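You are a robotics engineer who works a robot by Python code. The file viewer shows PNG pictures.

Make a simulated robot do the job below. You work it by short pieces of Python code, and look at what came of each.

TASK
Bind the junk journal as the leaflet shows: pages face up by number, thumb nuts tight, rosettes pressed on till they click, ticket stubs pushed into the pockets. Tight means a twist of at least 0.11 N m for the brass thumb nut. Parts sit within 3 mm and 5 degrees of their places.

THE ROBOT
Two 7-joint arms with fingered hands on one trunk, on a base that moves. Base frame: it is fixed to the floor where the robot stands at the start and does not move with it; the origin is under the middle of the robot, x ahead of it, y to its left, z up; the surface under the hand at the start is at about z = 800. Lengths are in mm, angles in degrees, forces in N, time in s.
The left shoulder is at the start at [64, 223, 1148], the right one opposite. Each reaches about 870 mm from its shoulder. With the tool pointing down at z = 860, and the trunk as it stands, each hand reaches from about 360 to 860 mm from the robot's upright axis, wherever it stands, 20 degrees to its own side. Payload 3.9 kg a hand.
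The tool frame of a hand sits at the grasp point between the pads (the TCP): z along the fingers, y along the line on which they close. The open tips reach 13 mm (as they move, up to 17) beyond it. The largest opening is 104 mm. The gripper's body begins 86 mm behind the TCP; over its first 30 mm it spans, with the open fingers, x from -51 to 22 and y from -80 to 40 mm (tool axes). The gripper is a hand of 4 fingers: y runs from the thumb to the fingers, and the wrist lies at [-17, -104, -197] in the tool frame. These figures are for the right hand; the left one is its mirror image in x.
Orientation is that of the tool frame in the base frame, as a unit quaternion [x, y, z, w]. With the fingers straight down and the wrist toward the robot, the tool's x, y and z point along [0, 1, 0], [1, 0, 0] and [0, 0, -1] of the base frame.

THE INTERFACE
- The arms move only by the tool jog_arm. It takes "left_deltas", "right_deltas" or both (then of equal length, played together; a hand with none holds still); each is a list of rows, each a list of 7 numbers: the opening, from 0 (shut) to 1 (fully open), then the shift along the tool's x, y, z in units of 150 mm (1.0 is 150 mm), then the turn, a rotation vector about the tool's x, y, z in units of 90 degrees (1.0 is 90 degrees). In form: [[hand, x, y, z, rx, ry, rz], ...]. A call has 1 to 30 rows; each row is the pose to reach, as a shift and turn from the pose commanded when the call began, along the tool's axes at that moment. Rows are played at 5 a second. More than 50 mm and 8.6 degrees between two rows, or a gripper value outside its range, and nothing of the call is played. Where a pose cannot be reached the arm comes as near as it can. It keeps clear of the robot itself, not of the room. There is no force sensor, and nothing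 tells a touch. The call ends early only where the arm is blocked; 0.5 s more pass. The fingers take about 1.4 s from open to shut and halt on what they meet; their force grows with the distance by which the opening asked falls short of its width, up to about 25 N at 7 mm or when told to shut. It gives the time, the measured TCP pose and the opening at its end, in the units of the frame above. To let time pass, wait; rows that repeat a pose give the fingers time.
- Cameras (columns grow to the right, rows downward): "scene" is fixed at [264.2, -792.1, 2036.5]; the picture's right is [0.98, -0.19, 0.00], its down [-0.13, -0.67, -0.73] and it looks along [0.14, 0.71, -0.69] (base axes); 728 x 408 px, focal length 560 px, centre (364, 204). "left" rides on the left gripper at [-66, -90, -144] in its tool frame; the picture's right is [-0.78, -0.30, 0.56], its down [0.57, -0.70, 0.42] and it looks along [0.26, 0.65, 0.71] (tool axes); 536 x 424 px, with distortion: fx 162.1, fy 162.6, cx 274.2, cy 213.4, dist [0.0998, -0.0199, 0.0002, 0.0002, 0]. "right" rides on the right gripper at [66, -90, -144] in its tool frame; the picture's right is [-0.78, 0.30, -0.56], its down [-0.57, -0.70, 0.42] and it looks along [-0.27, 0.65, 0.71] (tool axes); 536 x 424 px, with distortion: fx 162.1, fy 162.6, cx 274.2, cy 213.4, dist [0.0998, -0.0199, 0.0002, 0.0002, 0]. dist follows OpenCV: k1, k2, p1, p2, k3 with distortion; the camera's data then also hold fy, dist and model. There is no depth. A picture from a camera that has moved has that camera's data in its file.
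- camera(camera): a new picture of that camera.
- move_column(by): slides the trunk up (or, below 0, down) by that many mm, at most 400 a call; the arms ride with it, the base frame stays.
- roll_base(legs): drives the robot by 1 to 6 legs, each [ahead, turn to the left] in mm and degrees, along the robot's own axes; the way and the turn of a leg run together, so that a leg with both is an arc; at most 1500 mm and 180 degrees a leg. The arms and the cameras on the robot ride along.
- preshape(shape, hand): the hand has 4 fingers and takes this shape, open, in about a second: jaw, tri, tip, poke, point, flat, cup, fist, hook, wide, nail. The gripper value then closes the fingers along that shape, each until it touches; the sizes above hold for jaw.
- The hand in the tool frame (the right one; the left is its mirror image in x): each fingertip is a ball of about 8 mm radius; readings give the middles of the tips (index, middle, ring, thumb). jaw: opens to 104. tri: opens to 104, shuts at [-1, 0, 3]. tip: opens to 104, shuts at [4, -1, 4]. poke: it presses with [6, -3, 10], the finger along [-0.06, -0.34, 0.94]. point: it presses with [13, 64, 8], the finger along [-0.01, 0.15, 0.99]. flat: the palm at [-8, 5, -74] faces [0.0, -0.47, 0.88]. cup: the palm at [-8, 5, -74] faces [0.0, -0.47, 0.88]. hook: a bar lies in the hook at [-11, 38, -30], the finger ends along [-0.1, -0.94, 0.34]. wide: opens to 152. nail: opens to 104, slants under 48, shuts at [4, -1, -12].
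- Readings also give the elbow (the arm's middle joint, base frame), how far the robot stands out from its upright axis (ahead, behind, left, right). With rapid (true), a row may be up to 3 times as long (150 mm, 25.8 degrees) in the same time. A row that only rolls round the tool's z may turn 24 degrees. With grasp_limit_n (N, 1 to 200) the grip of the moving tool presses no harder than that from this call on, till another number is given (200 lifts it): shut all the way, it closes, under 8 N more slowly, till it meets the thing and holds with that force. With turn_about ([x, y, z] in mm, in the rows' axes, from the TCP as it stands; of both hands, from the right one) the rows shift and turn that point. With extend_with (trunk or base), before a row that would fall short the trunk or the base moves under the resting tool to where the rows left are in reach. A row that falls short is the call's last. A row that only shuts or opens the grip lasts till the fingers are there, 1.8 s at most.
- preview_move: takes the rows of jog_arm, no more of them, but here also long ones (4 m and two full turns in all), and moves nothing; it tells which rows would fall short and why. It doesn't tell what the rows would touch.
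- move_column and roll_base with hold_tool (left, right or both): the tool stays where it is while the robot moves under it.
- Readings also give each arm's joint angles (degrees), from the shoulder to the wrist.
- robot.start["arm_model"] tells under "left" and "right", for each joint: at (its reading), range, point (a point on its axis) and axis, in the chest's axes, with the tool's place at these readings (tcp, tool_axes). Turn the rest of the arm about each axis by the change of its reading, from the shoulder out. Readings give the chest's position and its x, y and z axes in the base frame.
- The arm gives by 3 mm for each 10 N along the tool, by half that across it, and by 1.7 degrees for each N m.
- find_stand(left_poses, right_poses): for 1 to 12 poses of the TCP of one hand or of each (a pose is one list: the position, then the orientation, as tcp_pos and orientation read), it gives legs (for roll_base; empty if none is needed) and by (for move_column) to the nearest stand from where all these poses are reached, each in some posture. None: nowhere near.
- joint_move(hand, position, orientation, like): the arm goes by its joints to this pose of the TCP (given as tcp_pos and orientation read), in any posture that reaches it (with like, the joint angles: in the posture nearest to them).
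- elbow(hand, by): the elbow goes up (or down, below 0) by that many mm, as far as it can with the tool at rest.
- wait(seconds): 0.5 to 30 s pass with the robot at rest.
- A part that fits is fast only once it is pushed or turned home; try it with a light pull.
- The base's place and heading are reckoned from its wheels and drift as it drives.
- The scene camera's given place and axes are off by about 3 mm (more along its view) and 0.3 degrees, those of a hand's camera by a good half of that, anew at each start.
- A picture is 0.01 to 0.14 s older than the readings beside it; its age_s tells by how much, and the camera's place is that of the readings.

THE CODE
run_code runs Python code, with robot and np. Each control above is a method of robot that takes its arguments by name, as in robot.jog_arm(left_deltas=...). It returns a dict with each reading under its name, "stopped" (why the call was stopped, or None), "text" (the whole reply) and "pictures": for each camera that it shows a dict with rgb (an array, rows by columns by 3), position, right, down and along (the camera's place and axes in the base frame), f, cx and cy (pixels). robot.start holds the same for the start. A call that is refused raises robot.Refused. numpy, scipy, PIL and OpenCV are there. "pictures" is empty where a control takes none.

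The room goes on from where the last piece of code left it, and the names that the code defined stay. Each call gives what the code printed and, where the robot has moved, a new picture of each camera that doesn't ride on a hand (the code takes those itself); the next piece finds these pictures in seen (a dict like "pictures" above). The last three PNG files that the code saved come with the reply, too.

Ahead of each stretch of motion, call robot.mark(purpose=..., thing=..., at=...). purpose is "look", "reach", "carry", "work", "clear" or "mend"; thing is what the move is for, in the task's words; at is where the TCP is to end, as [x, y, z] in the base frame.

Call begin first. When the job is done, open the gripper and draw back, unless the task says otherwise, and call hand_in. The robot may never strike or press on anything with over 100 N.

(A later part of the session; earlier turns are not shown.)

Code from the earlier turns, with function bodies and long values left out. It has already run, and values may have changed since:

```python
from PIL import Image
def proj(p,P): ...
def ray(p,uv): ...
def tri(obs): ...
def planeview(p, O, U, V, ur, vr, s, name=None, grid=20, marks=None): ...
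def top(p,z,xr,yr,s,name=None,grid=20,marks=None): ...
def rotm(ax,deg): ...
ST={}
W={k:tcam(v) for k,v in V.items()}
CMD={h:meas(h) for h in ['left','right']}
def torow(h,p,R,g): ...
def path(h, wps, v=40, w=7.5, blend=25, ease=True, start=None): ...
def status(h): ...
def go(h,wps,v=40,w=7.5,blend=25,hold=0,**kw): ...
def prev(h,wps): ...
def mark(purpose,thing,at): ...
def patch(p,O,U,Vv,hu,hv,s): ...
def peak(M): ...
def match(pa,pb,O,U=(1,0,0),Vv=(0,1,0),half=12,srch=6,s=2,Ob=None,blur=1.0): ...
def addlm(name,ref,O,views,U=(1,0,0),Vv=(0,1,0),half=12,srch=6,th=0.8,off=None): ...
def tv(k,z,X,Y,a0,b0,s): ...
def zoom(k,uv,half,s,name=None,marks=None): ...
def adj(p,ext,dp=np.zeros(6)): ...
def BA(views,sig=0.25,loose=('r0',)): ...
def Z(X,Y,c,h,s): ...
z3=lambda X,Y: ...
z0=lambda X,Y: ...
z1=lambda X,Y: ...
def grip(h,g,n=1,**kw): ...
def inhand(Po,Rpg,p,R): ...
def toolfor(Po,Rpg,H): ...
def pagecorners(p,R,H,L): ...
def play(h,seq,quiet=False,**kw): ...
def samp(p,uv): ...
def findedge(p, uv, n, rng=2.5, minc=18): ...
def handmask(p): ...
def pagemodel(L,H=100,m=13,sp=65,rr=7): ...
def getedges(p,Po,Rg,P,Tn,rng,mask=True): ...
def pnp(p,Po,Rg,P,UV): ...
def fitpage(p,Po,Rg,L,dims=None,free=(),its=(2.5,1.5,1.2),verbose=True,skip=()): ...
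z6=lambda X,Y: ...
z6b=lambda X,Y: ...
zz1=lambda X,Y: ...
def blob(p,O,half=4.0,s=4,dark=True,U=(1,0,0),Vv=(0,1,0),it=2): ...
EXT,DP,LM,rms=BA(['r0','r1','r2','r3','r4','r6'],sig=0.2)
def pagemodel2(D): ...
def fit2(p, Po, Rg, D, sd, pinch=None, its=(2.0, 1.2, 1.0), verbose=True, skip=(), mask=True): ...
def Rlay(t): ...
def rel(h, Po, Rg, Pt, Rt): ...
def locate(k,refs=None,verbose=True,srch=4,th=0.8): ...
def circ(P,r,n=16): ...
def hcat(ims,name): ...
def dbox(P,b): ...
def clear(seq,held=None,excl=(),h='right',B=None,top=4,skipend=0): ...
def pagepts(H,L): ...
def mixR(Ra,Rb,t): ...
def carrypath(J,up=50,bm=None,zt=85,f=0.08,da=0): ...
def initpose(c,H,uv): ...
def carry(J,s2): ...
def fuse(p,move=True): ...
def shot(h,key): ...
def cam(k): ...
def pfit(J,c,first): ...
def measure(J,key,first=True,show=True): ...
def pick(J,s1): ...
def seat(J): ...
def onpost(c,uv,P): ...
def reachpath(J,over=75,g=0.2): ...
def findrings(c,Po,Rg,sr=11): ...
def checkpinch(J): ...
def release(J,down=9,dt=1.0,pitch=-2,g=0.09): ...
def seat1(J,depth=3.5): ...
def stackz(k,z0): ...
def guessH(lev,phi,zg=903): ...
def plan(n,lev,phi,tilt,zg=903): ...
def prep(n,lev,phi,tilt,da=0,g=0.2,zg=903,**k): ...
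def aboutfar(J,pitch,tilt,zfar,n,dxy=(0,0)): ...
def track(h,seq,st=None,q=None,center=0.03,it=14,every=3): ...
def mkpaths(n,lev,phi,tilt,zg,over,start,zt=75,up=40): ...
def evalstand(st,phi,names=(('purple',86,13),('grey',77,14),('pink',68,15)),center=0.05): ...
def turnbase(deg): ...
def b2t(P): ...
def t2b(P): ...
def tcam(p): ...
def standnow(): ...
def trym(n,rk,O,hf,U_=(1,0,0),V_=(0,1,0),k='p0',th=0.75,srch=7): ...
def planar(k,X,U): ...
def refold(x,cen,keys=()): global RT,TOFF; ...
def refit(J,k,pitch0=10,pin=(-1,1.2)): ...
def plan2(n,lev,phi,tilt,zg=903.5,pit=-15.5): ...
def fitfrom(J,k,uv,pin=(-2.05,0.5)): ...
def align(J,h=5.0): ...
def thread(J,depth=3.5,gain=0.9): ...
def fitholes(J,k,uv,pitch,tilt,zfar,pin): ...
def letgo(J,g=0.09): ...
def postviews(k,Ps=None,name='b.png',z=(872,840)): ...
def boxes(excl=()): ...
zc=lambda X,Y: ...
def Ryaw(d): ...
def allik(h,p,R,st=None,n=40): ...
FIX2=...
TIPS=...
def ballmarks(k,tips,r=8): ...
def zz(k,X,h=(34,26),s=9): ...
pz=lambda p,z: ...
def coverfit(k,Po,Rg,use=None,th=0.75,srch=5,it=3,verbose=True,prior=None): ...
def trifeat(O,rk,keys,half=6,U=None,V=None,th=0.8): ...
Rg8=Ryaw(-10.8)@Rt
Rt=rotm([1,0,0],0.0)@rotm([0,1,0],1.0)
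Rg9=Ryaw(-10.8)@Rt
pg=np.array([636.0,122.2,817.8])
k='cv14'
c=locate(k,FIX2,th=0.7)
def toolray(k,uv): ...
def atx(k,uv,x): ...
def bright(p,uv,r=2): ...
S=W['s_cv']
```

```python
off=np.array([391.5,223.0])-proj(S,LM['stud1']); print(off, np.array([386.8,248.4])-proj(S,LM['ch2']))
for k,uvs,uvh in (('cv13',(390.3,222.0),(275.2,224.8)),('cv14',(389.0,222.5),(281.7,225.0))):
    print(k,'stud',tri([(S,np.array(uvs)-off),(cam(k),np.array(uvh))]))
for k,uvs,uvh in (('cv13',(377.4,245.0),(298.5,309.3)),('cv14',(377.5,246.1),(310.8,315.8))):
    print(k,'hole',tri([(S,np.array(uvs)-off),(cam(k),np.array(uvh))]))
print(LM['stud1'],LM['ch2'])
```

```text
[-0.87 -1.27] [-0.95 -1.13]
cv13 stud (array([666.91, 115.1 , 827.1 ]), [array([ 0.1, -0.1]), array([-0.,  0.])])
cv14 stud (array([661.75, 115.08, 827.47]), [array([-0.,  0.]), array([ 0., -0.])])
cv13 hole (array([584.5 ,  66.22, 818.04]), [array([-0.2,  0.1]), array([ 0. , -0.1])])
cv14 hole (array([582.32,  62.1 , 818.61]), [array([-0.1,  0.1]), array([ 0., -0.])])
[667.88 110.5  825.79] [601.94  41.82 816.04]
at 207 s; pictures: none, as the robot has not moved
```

```python
Rt=rotm([1,0,0],-1.0)
Ra=Ryaw(-8.3)@Rt; Rb=Ryaw(-2)@Rt
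pa=np.array([625.8,84.7,823.7]); pb=np.array([634.1,109.0,825.5])
mark('mend','front cover',pb)
go('right',[(np.array([632.3,121,824.5]),Ryaw(-9.5)@Rt,0.76),(pa,Ra,0.75)],v=14,blend=3,quiet=True)
play('right',[(pa,Ra,0.70),(pa,Ra,0.635),(pa,Ra,0.635)],grasp_limit_n=5)
print(ST['right_fingertips'])
shot('right','cv15'); c=locate('cv15',FIX2,th=0.7); top(c,821,(550,720),(10,200),4,'a.png')
go('right',[(pb,Rb,0.635)],v=6,hold=1)
k='cv16'; TIPS[k]=ST['right_fingertips']; print(TIPS[k])
shot('right',k); c=locate(k,FIX2,th=0.7); print(c['tcp'],[round((c['tcp']+c['R']@np.array(t))[2],1) for t in TIPS[k]])
zoom(k,(265,265),(80,90),6,'b.png',marks=ballmarks(k,TIPS[k]))
top(c,828,(550,720),(10,200),4,'c.png')
```

```text
right tcp [623.73  86.48 825.8 ] meas-cmd [-2.07  1.78  2.1 ] rot [ 0.15 -0.19 -0.18] gap 95.7 q [  99.   30. -106.   88. -119.   53.  -87.] chest z 1147.2 t 210.3
[[11.6, 58.1, 2.5], [-11.5, 59.3, 3.7], [-33.9, 54.1, 0.0], [0.1, -60.0, 0.8]]
locate [ 0.43 -1.76 -0.29 -0.06 -0.02 -0.02] {'blk': (-0.19, -0.65), 'blk2': (0.2, -0.52), 'rail': (0.03, 0.01), 'railb': (0.07, 0.41), 'rail2b': (-0.07, 0.94), 'nut2': (-0.05, -0.15), 'rack': (0.12, 0.3)}
right tcp [633.19 109.19 827.1 ] meas-cmd [-0.91  0.19  1.6 ] rot [-0.17  0.05 -0.24] gap 94.5 q [  99.   28. -105.   84. -118.   50.  -95.] chest z 1147.2 t 212.2
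[[11.2, 56.4, 4.1], [-11.0, 57.2, 3.4], [-34.0, 50.9, 0.2], [0.1, -60.0, 0.8]]
locate [ 0.05 -0.4   1.07 -0.02  0.01 -0.14] {'blk2': (3.03, 1.65), 'rail': (-0.03, -0.1), 'railb': (0.31, -0.35), 'rail2b': (-0.48, 0.45), 'nut2': (-0.02, 0.05), 'rack': (0.42, 0.69)}
[633.37 108.74 827.89] [np.float64(824.7), np.float64(825.4), np.float64(828.6), np.float64(826.1)]
at 212 s; pictures: scene, a.png, b.png, c.png
```

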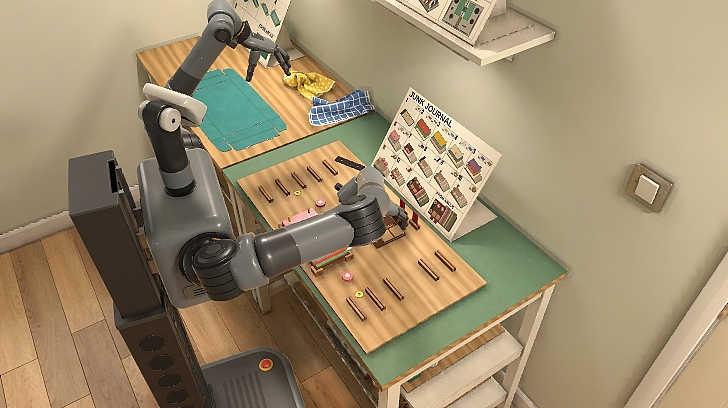

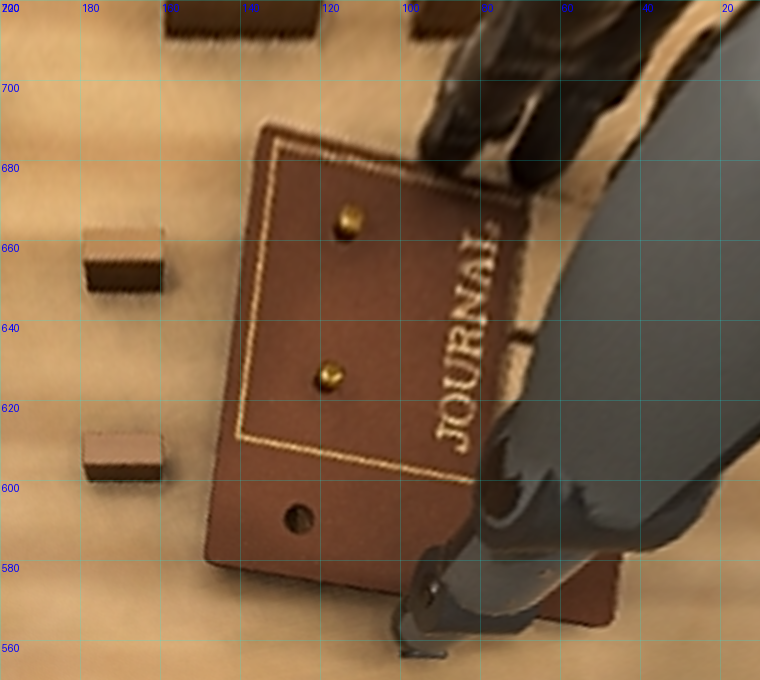

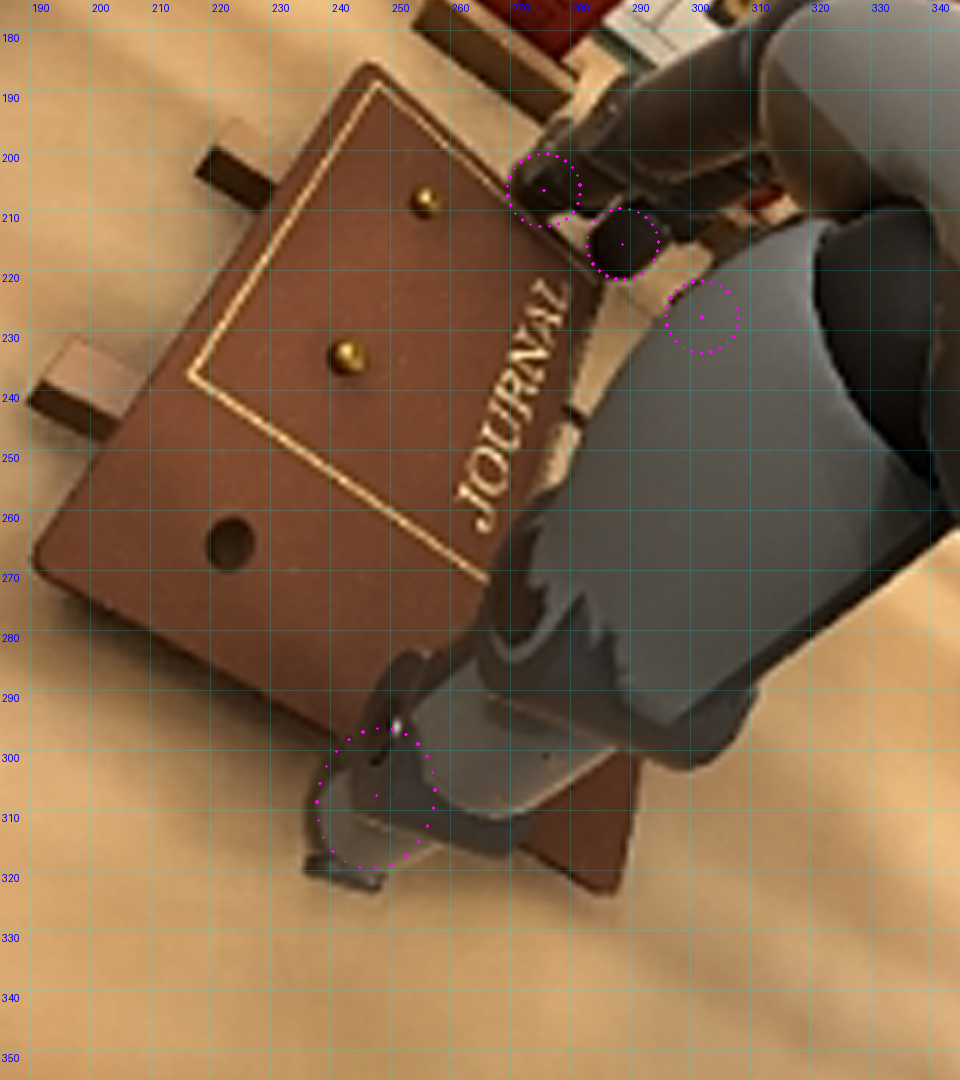

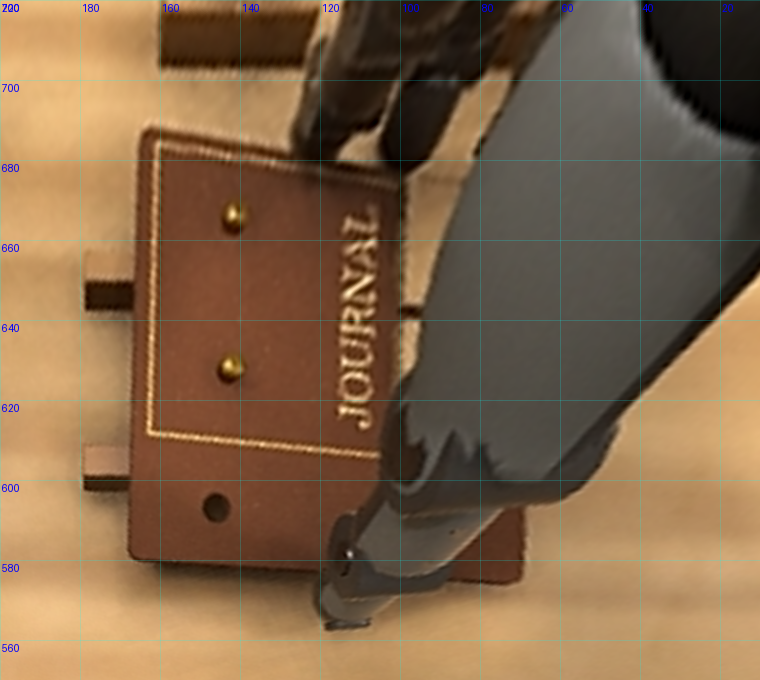

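```python
c=cam('cv16')
MP=[[51,-17.2,0],[51,-88.3,0],[33,0,0],[55,13.3,0],[55,-92,0],[-55,13.3,0]]
UV=np.array([[216.7,237.5],[247.7,188.7],[223.3,265.5],[189.8,269.2],[246.3,184.7],[287.8,325]])
R0c=np.array([[0,-1,0],[1,0,0],[0,0,1.]])
Pg,Rgc,e=pnp(c,np.array([594,113,823.]),R0c,MP,UV); print(Pg,Rgc,e)
for q in [(55,13),(55,-92),(-55,13),(-55,-92)]: print(q,Pg+Rgc@np.array([*q,0]))
print('yaw',np.degrees(np.arctan2(-Rgc[0,0],Rgc[1,0])))
planeview(c,Pg,Rgc[:,0],Rgc[:,1],(75,-65),(-110,35),6,'c.png',10,marks=[(33,0),(55,13.3),(55,-92),(-55,13.3),(51,-17.2),(51,-88.3)])
```

```text
[591.91 113.13 822.78] [[ 0.03 -1.   -0.01]
 [ 0.99  0.03 -0.15]
 [ 0.15 -0.    0.99]] [-0.21  0.23 -0.04  0.02  0.03  0.73  0.13 -0.65 -0.   -0.24  0.04 -0.05]
(55, 13) [580.34 167.84 831.01]
(55, -92) [685.31 165.03 831.24]
(-55, 13) [577.48  59.12 814.49]
(-55, -92) [682.44  56.32 814.73]
yaw -1.5101565852058645
at 212 s; pictures: c.png
```

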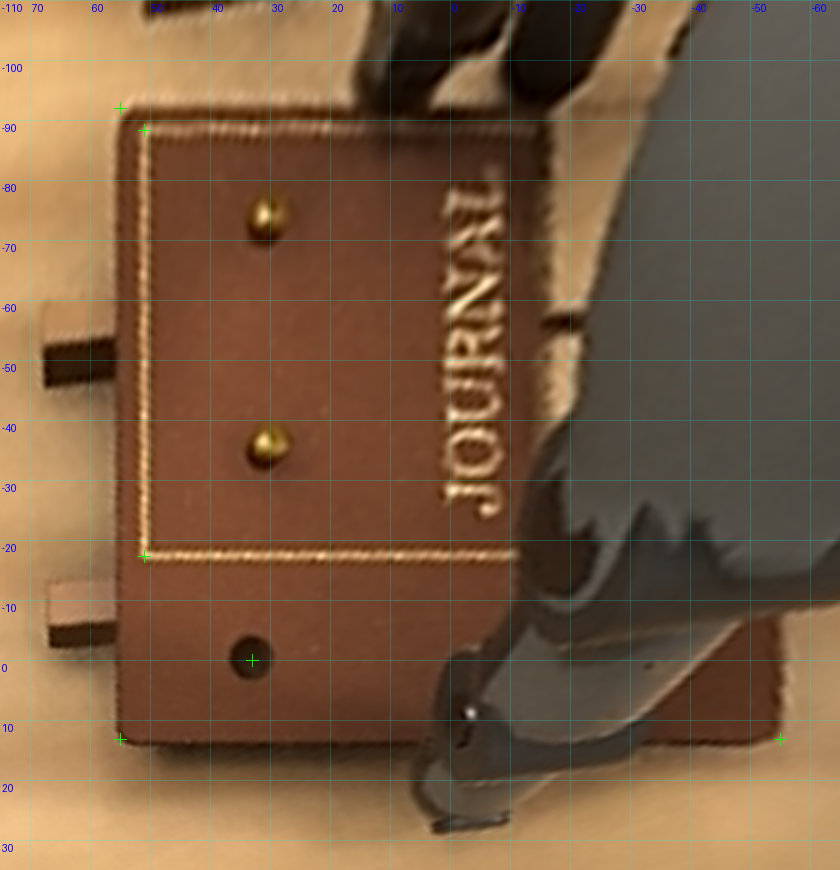

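```python
Rc_=Ryaw(-1.3)@rotm([1,0,0],-1.7)@rotm([0,1,0],4.5)
print('tip heights',[round((Rc_@np.array(t))[2],1) for t in [[12,59,3],[-11,60,3.6],[-35,60,0],[0,-60,1.2]]])
pc_=np.array([632.6,145.3,823.6])
mark('mend','front cover',pc_)
p0=CMD['right'][0]
play('right',[(p0+[-0.7,0,1.0],Rb,0.70),(p0+[-1.5,0,1.0],Rb,0.765)]+path('right',[(pc_,Rc_,0.76)],v=13,start=(p0+[-1.5,0,1.0],Rb,0.765))+[(pc_,Rc_,0.755)])
k='cv17'; TIPS[k]=ST['right_fingertips']; print(TIPS[k])
shot('right',k); c=locate(k,FIX2,th=0.7); print(c['tcp'],[round((c['tcp']+c['R']@np.array(t))[2],1) for t in TIPS[k]])
print([(np.round(Rgc.T@(c['tcp']+c['R']@np.array(t)-Pg),1)).tolist() for t in TIPS[k]])
zoom(k,(275,265),(70,90),6,'b.png',marks=ballmarks(k,TIPS[k]))
planeview(c,Pg,Rgc[:,0],Rgc[:,1],(75,-65),(-110,35),6,'c.png',10,marks=[(33,0),(-33,0),(55,13.3),(55,-92),(-55,13.3),(51,-17.2),(51,-88.3)])
```

```text
tip heights [np.float64(-0.3), np.float64(-2.7), np.float64(-1.0), np.float64(-3.0)]
right tcp [632.35 145.8  824.4 ] meas-cmd [-0.25  0.5   0.8 ] rot [ 0.13  0.41 -0.07] gap 115.1 q [  98.   25. -103.   83. -119.   48.  -92.] chest z 1147.2 t 215.0
[[13.5, 64.5, 0.5], [-10.9, 65.3, 2.1], [-34.8, 66.3, -3.4], [1.8, -65.8, -1.5]]
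locate [-0.2  -1.03  0.59 -0.02  0.03 -0.11] {'blk2': (1.87, 0.43), 'rail': (0.08, -0.39), 'railb': (1.06, -2.28), 'rail2': (-0.05, -0.04), 'rail2b': (-0.61, 0.3), 'nut2': (-0.0, 0.01), 'rack': (1.38, 1.15)}
[631.53 144.71 824.14] [np.float64(826.1), np.float64(822.6), np.float64(826.2), np.float64(824.3)]
[[46.2, -103.2, -3.9], [21.8, -104.1, -3.7], [-1.7, -105.1, 3.5], [34.0, 27.1, -3.5]]
at 215 s; pictures: scene, b.png, c.png
```

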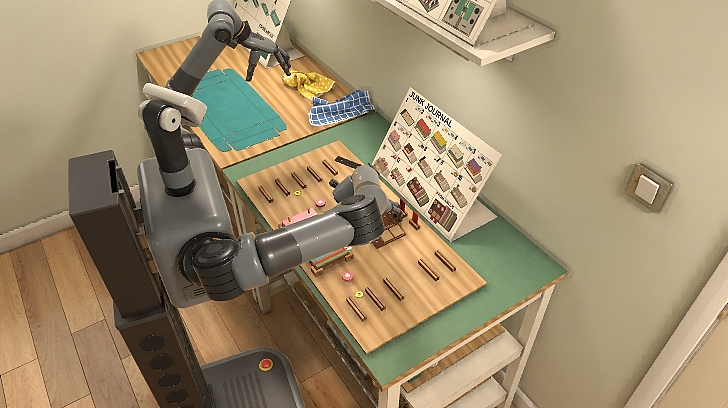

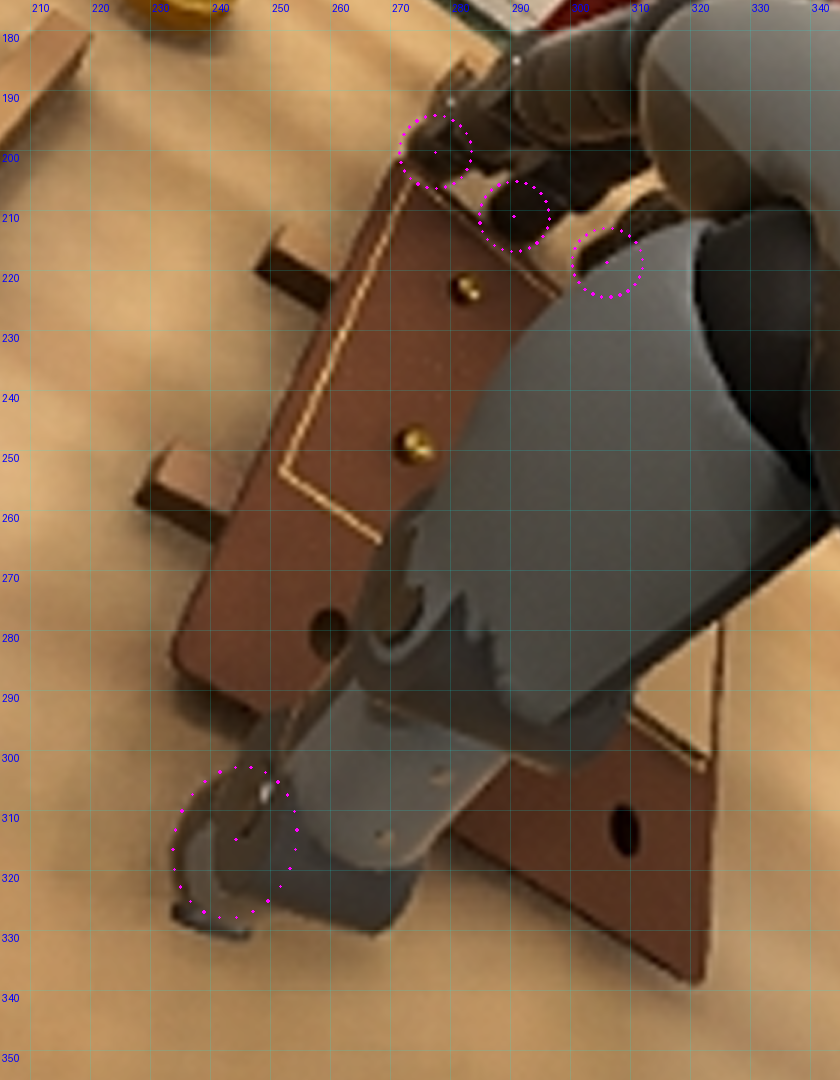

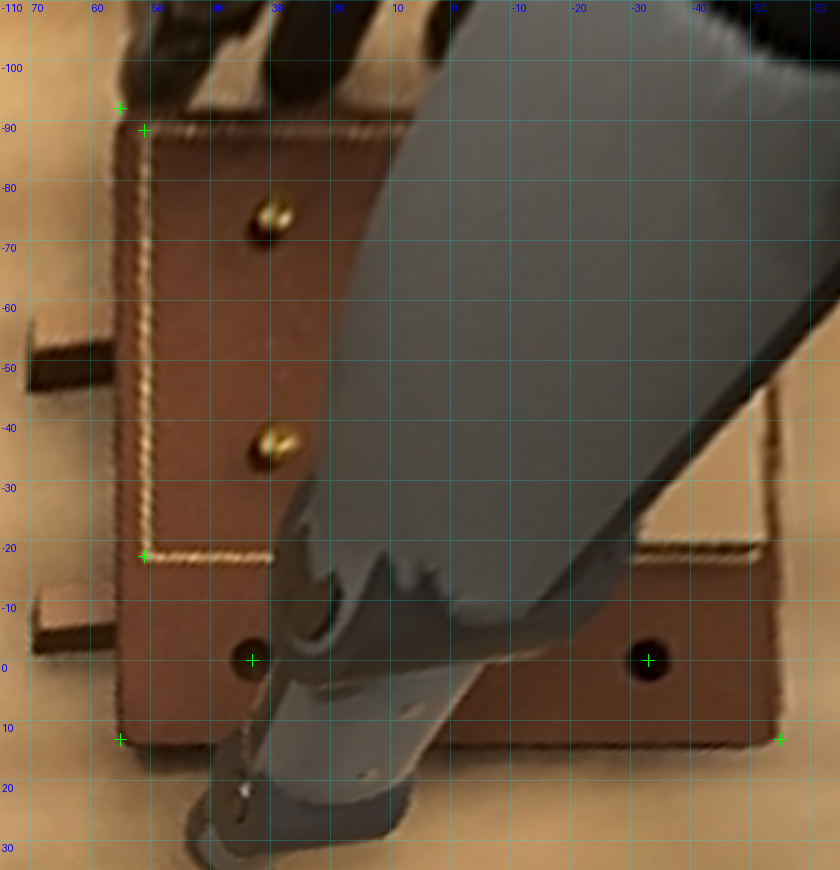

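```python
pc_=pc_+[0.9,-0.5,-0.2]
play('right',[(pc_,Rc_,0.72),(pc_,Rc_,0.655),(pc_,Rc_,0.655)],grasp_limit_n=4)
k='cv18'; TIPS[k]=ST['right_fingertips']; print(TIPS[k])
shot('right',k); c=locate(k,FIX2,th=0.7); print(c['tcp'],[round((c['tcp']+c['R']@np.array(t))[2],1) for t in TIPS[k]])
print([(np.round(Rgc.T@(c['tcp']+c['R']@np.array(t)-Pg),1)).tolist() for t in TIPS[k]])
zoom(k,(275,265),(70,90),6,'b.png',marks=ballmarks(k,TIPS[k]))
planeview(c,Pg,Rgc[:,0],Rgc[:,1],(75,-65),(-110,35),6,'c.png',10,marks=[(33,0),(-33,0),(55,13.3),(55,-92),(-55,13.3),(51,-17.2),(51,-88.3)])
```

```text
right tcp [632.84 145.69 822.9 ] meas-cmd [-0.66  0.89 -0.5 ] rot [ 0.13  0.41 -0.07] gap 98.5 q [  98.   25. -103.   82. -119.   47.  -92.] chest z 1147.2 t 216.3
[[11.7, 58.8, 3.1], [-10.9, 60.9, 2.8], [-34.6, 58.1, 0.6], [0.0, -61.8, 0.1]]
locate [ 0.02 -0.4   0.98 -0.    0.03 -0.03] {'rail': (0.22, -0.24), 'rail2': (-0.08, -0.04), 'rail2b': (-0.16, 0.21), 'nut2': (0.32, 0.08), 'rack': (1.72, 1.11)}
[632.54 144.52 823.79] [np.float64(822.9), np.float64(821.4), np.float64(821.7), np.float64(822.4)]
[[44.1, -98.6, -6.8], [21.5, -100.8, -4.9], [-2.0, -98.1, -1.0], [31.8, 22.0, -5.2]]
at 216 s; pictures: scene, b.png, c.png
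```

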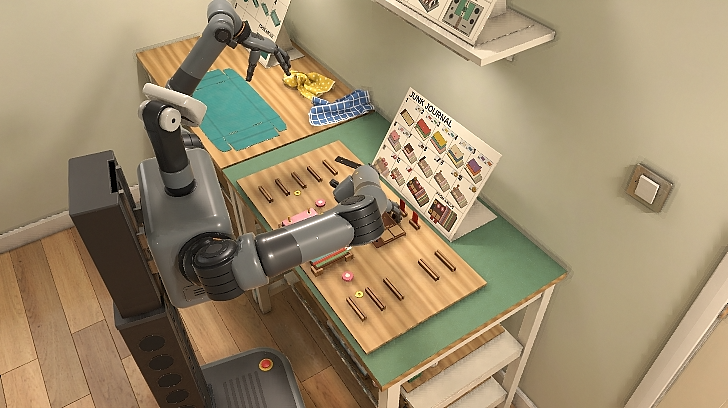

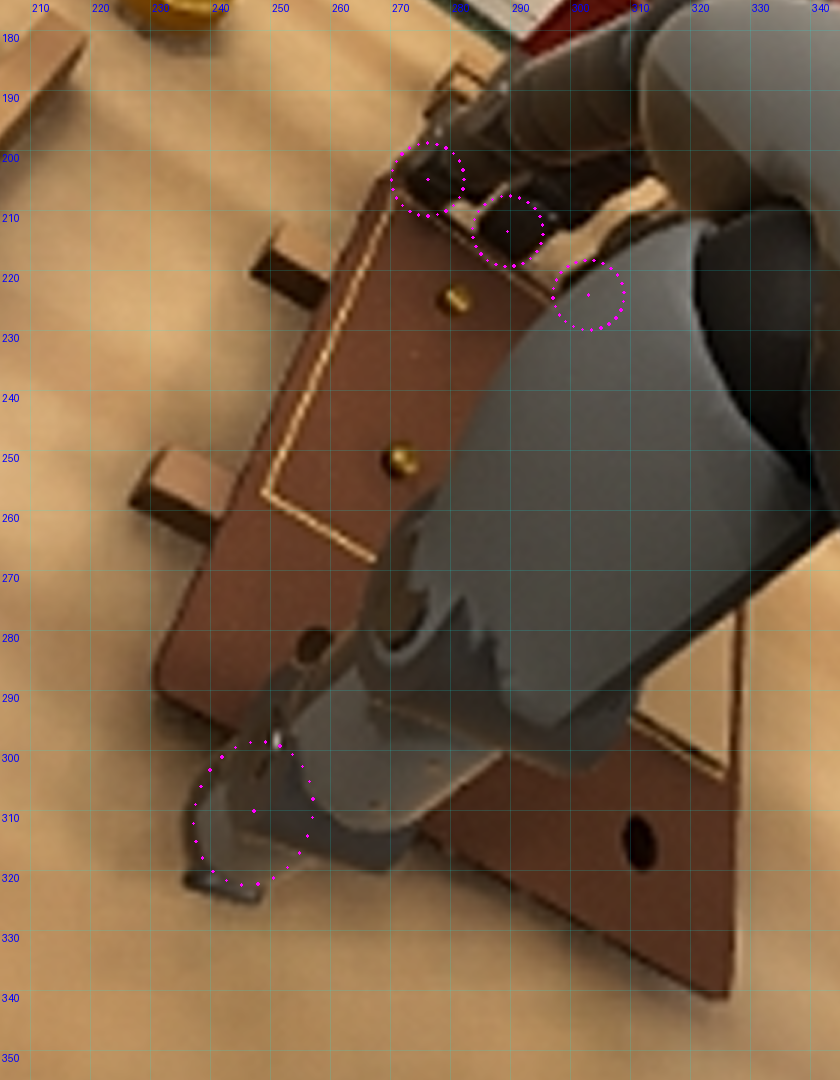

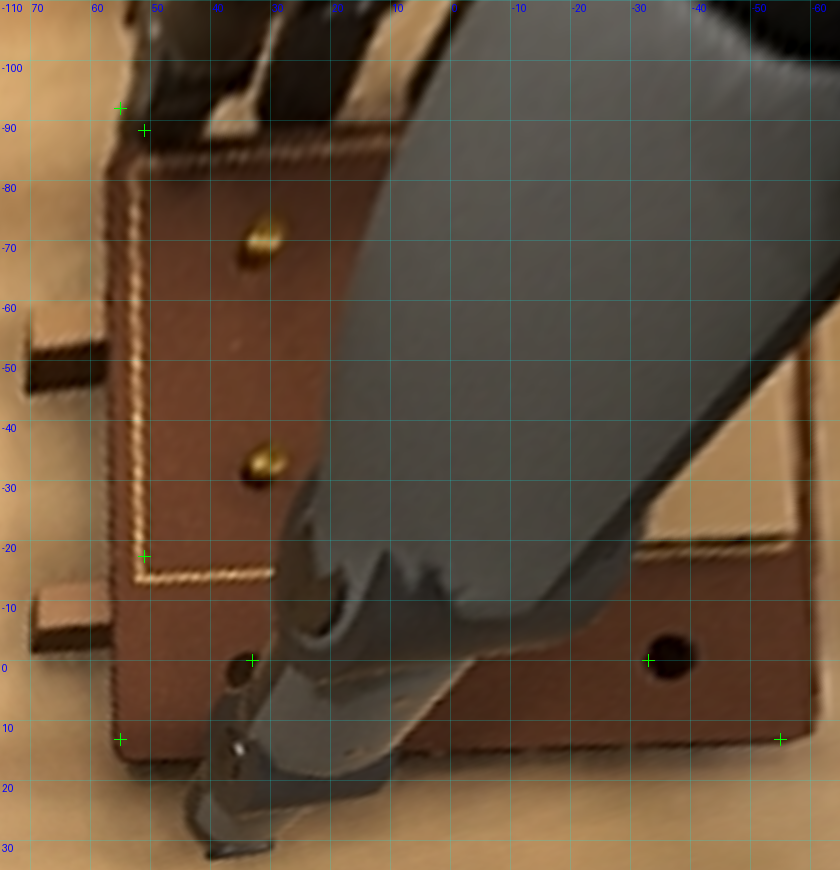

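```python
import time
time.sleep(2.0)
shot('right','cv19'); DP['cv19']=DP['cv18']; print(ST['clock'], ST['right_fingertips'], ST['right_finger_gap'])
hcat([zoom(kk,(275,270),(60,80),5,None) for kk in ('cv17','cv18','cv19')],'a.png')
c=cam('cv18')
MP2=[[51,-17.2,0],[51,-88.3,0],[-33,0,0],[55,13.3,0],[-55,13.3,0],[-51,-17.2,0]]
P18,R18,e=pnp(c,Pg,Rgc,MP2,np.array([[249.3,257.2],[270.8,207.0],[311.6,315.5],[229.5,290],[326.5,342.5],[326,305]])); print(P18,R18,e)
print([(np.round(R18.T@(c['tcp']+c['R']@np.array(t)-P18),1)).tolist() for t in TIPS['cv18']])
```

```text
216.3 [[11.7, 58.8, 3.1], [-10.9, 60.9, 2.8], [-34.6, 58.1, 0.6], [0.0, -61.8, 0.1]] 98.5
[590.45 112.19 822.42] [[ 0.01 -1.   -0.02]
 [ 1.    0.01 -0.07]
 [ 0.07 -0.02  1.  ]] [-0.5   0.6   0.21 -0.31 -0.1   0.46  0.3  -0.45  0.41 -0.15 -0.38 -0.16]
[[43.8, -100.7, -4.4], [21.2, -102.5, -4.3], [-2.5, -99.4, -2.4], [33.5, 20.1, -1.9]]
at 216 s; pictures: a.png
```

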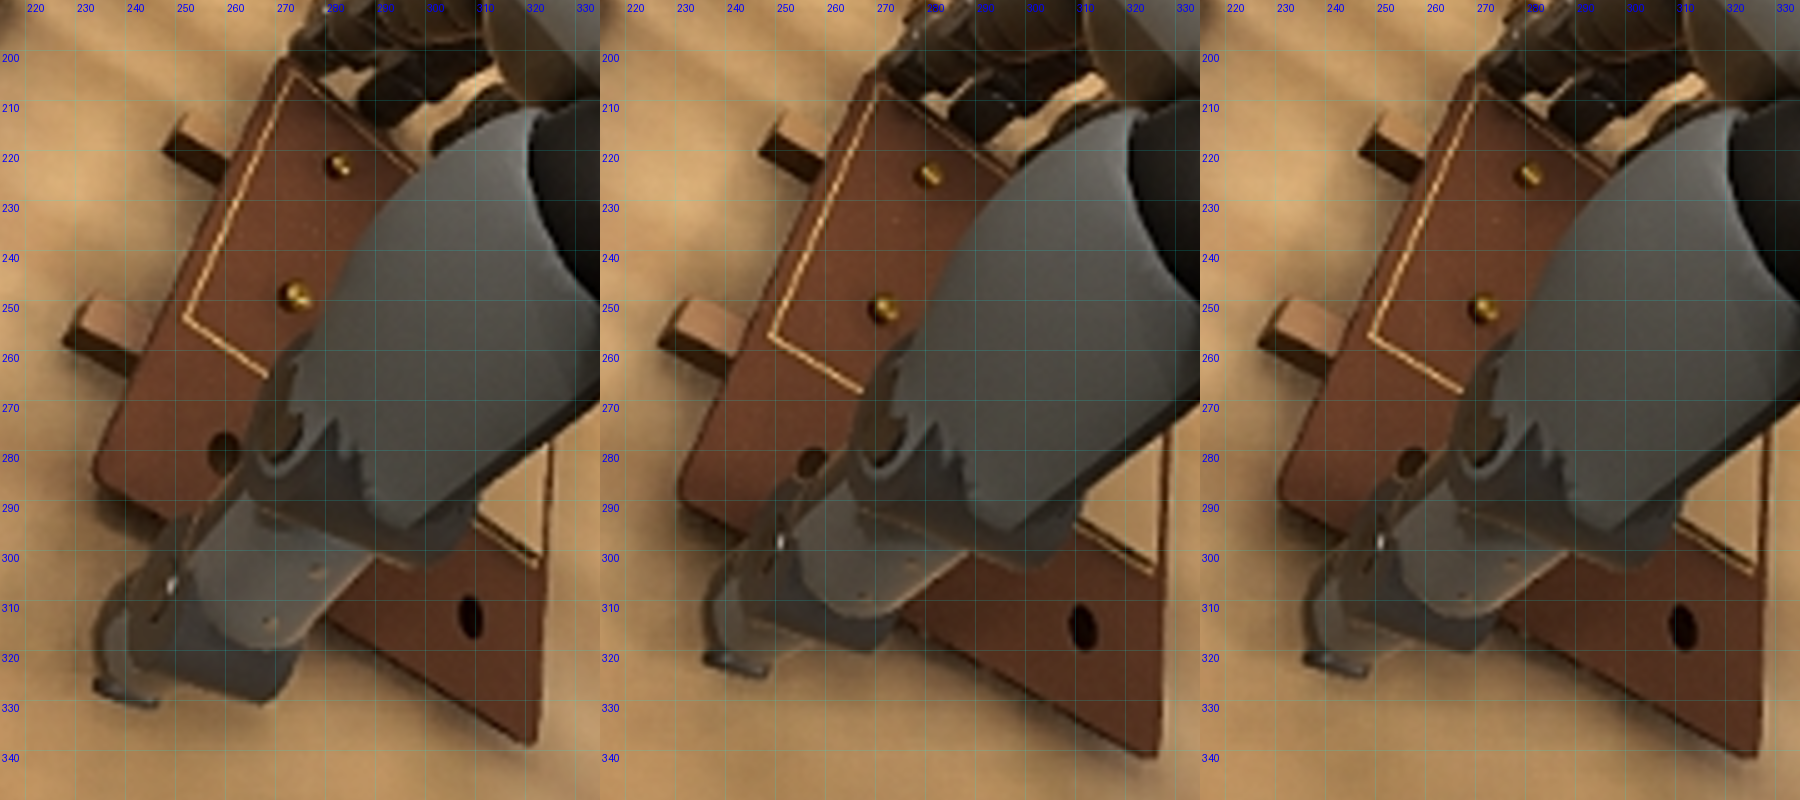

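```python
mark('carry','front cover',[470,232.7,858])
p0=CMD['right'][0]
go('right',[(p0+[0,0,7],Rc_,0.655)],v=2.5)
k='cv20'; TIPS[k]=ST['right_fingertips']; print(TIPS[k])
shot('right',k)
hcat([zoom(kk,(275,270),(60,80),6,None) for kk in ('cv19',k)],'a.png')
```

```text
right tcp [631.59 145.03 831.1 ] meas-cmd [-1.91  0.23  0.7 ] rot [ 0.13  0.41 -0.07] gap 103.5 q [  98.   25. -103.   83. -118.   48.  -92.] chest z 1147.2 t 217.6
[[11.7, 58.8, 3.1], [-10.4, 60.0, 2.9], [-34.3, 56.6, 1.4], [0.0, -61.8, 0.1]]
at 218 s; pictures: scene, a.png
```

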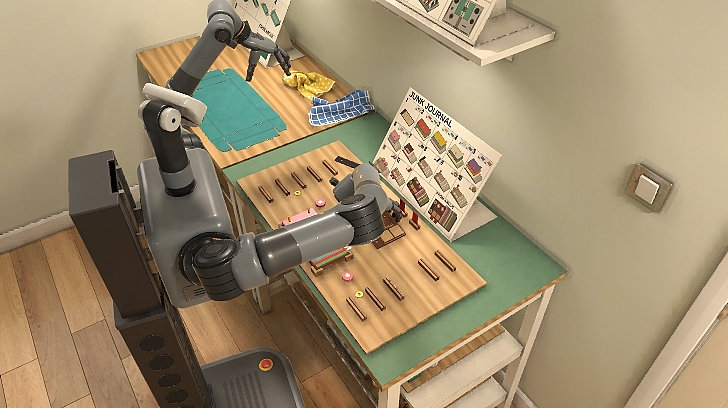

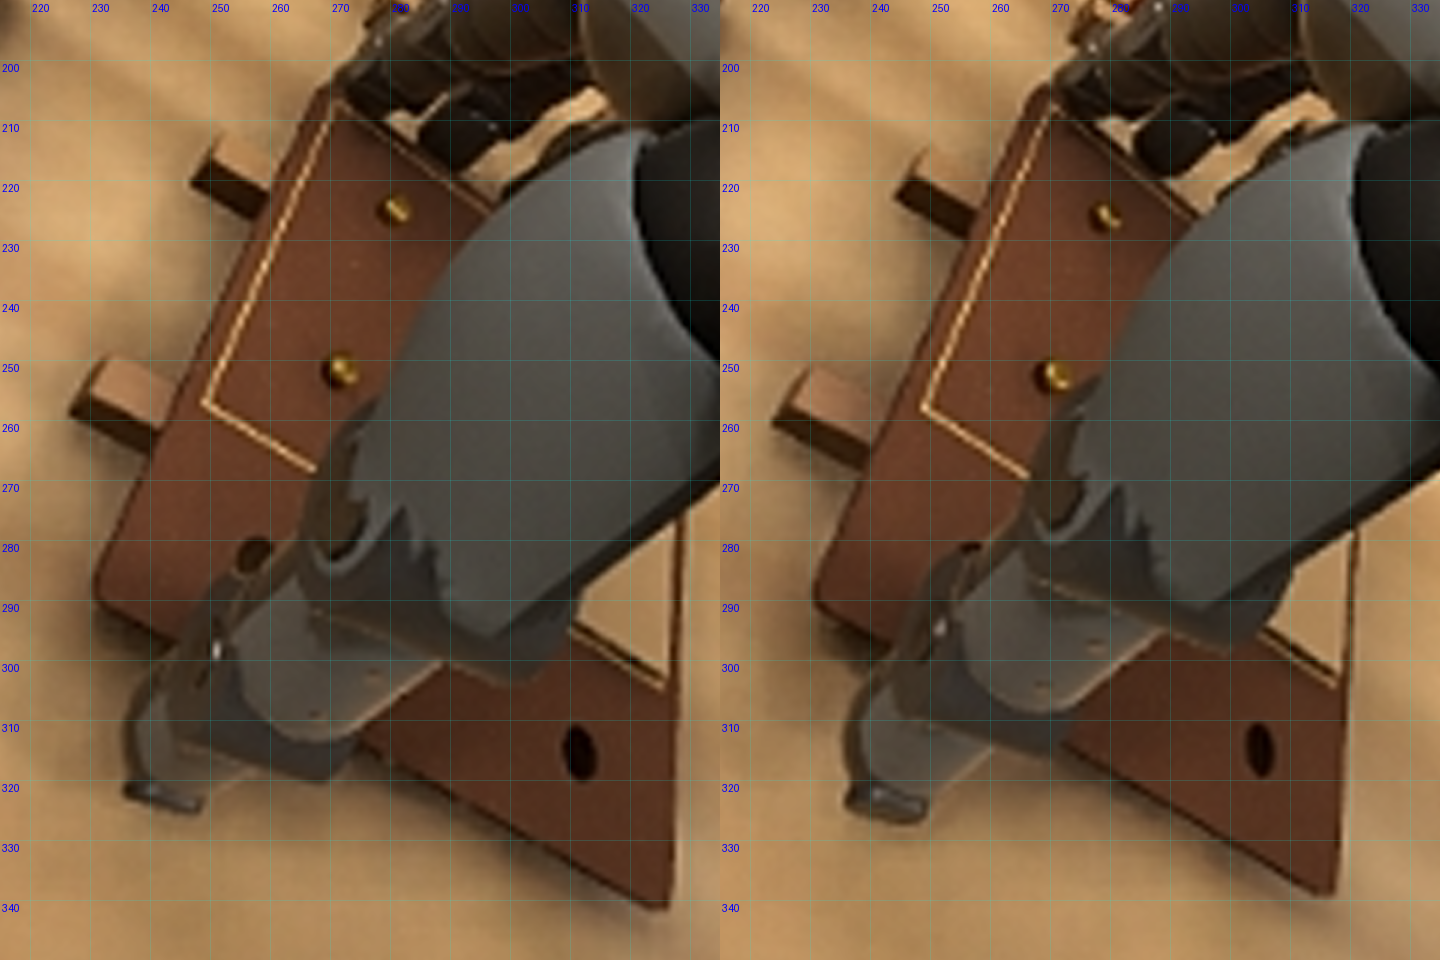

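```python
Rl=Ryaw(-1.0)@rotm([1,0,0],-1.2)@rotm([0,1,0],0.5)
mark('mend','front cover',[631.5,190.4,825.5])
p0=CMD['right'][0]
go('right',[(np.array([632,175,831.0]),mixR(Rc_,Rl,0.8),0.655),(np.array([631.5,190.4,829.5]),Rl,0.655),(np.array([631.5,190.4,825.0]),Rl,0.655)],v=8,blend=3)
k='cv21'; TIPS[k]=ST['right_fingertips']; print(TIPS[k])
shot('right',k); c=cam(k); print(c['tcp'])
zoom(k,(275,265),(70,90),6,'b.png',marks=ballmarks(k,TIPS[k]))
top(c,824,(550,730),(80,270),4.5,'c.png')
```

```text
right tcp [630.34 192.   827.3 ] meas-cmd [-1.16  1.6   2.3 ] rot [ 0.37  0.12 -0.26] gap 118.0 q [  99.   15. -101.   75. -116.   53.  -94.] chest z 1147.8 t 219.7
[[10.4, 50.6, 4.6], [-10.8, 57.8, 4.1], [-34.0, 55.9, 1.5], [0.7, -59.3, 1.0]]
[630.1  191.63 826.75]
at 220 s; pictures: scene, b.png, c.png
```

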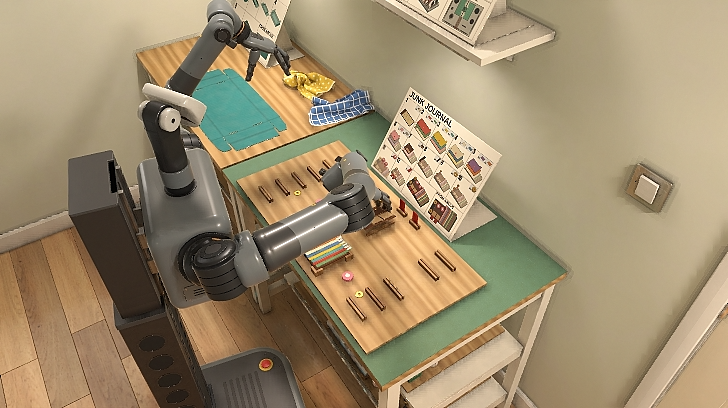

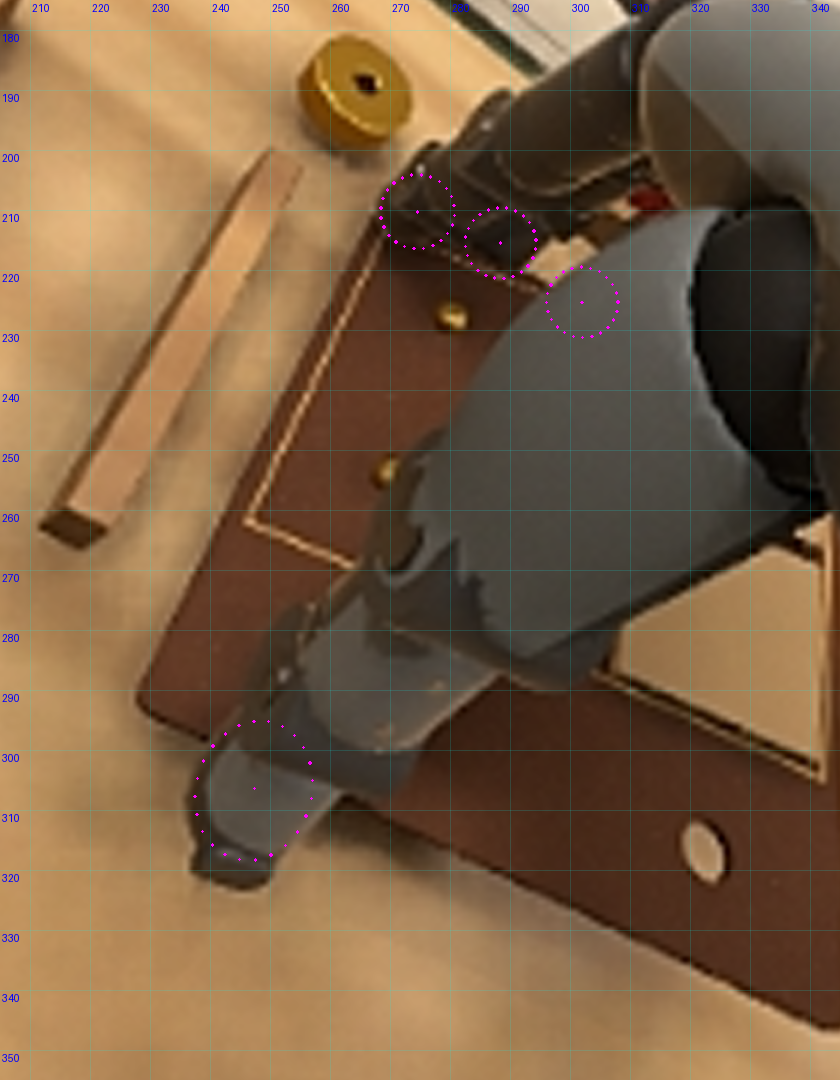

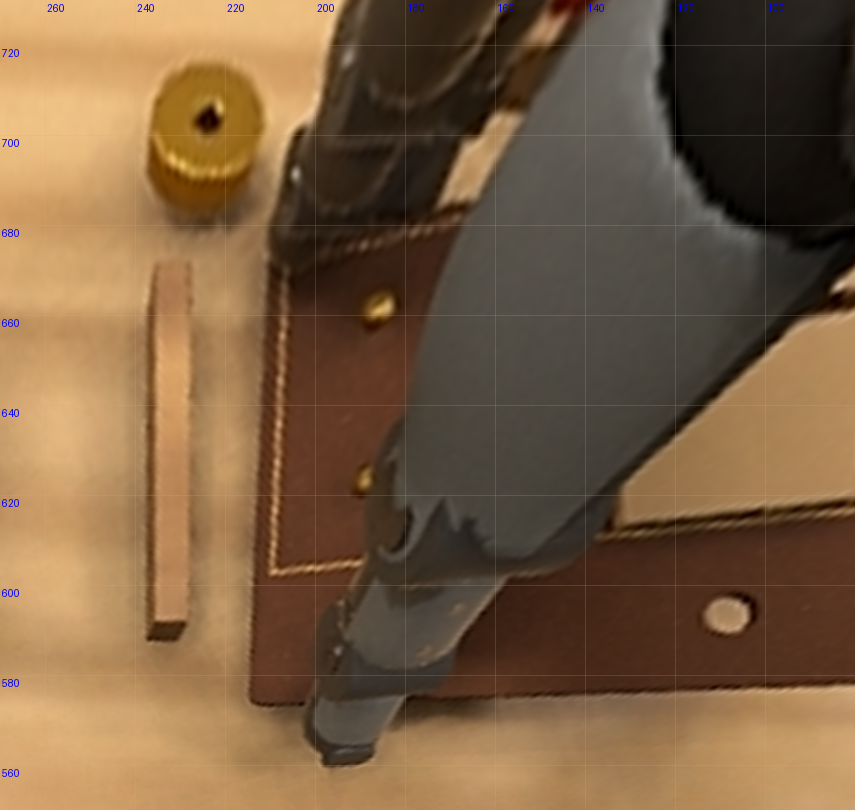

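```python
c=cam('cv21')
P21,R21,e=pnp(c,np.array([589,158,828.]),rotm([1,0,0],-12)@R0c,[[51,-17.2,0],[51,-88.3,0],[-33,0,0],[55,13.3,0],[-51,-17.2,0]],np.array([[246,262],[269.5,211.5],[322.3,316.8],[226.7,292],[342.3,305]])); print(P21,R21,e)
print([(np.round(R21.T@(c['tcp']+c['R']@np.array(t)-P21),1)).tolist() for t in TIPS['cv21']])
for q in [(55,13),(55,-92),(-55,13),(-55,-92)]: print(q,P21+R21@np.array([*q,0]))
hcat([zoom(kk,(262,290),(32,45),7,None) for kk in ('cv19','cv20','cv21')],'a.png')
Image.fromarray(W['cv21']['rgb'].astype(np.uint8)).resize((1072,848),Image.LANCZOS).save('b.png')
s=shot('scene','s21'); zoom(s,(380,222),(34,28),14,'c.png')
print({k:v for k,v in ST.items() if k.startswith('right')})
```

```text
[587.33 159.83 832.36] [[ 0.04 -1.   -0.05]
 [ 0.93  0.02  0.37]
 [-0.37 -0.06  0.93]] [-0.04 -0.15  0.15  0.08 -0.02  0.13 -0.03  0.11 -0.02 -0.19]
[[45.7, -91.9, 1.8], [26.0, -99.1, -6.1], [3.6, -97.4, -12.4], [33.5, 17.7, 6.2]]
(55, 13) [576.78 211.25 811.41]
(55, -92) [681.54 208.93 818.12]
(-55, 13) [571.93 108.99 851.65]
(-55, -92) [676.69 106.67 858.36]
{'right_tcp_pos': [508.0, 421.2, 827.3], 'right_orientation': [0.562, 0.827, 0.012, -0.001], 'right_finger_gap': 118.0, 'right_shape': 'wide', 'right_fingertips': [[10.4, 50.6, 4.6], [-10.8, 57.8, 4.1], [-34.0, 55.9, 1.5], [0.7, -59.3, 1.0]], 'right_joint angles': [98.9, 15.4, -101.1, 74.9, -116.0, 53.2, -94.3], 'right_elbow': [402.7, 66.9, 1197.5], "right joints allow a turn about the tool's z of": [60.0, -40.0]}
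at 220 s; pictures: a.png, b.png, c.png
```

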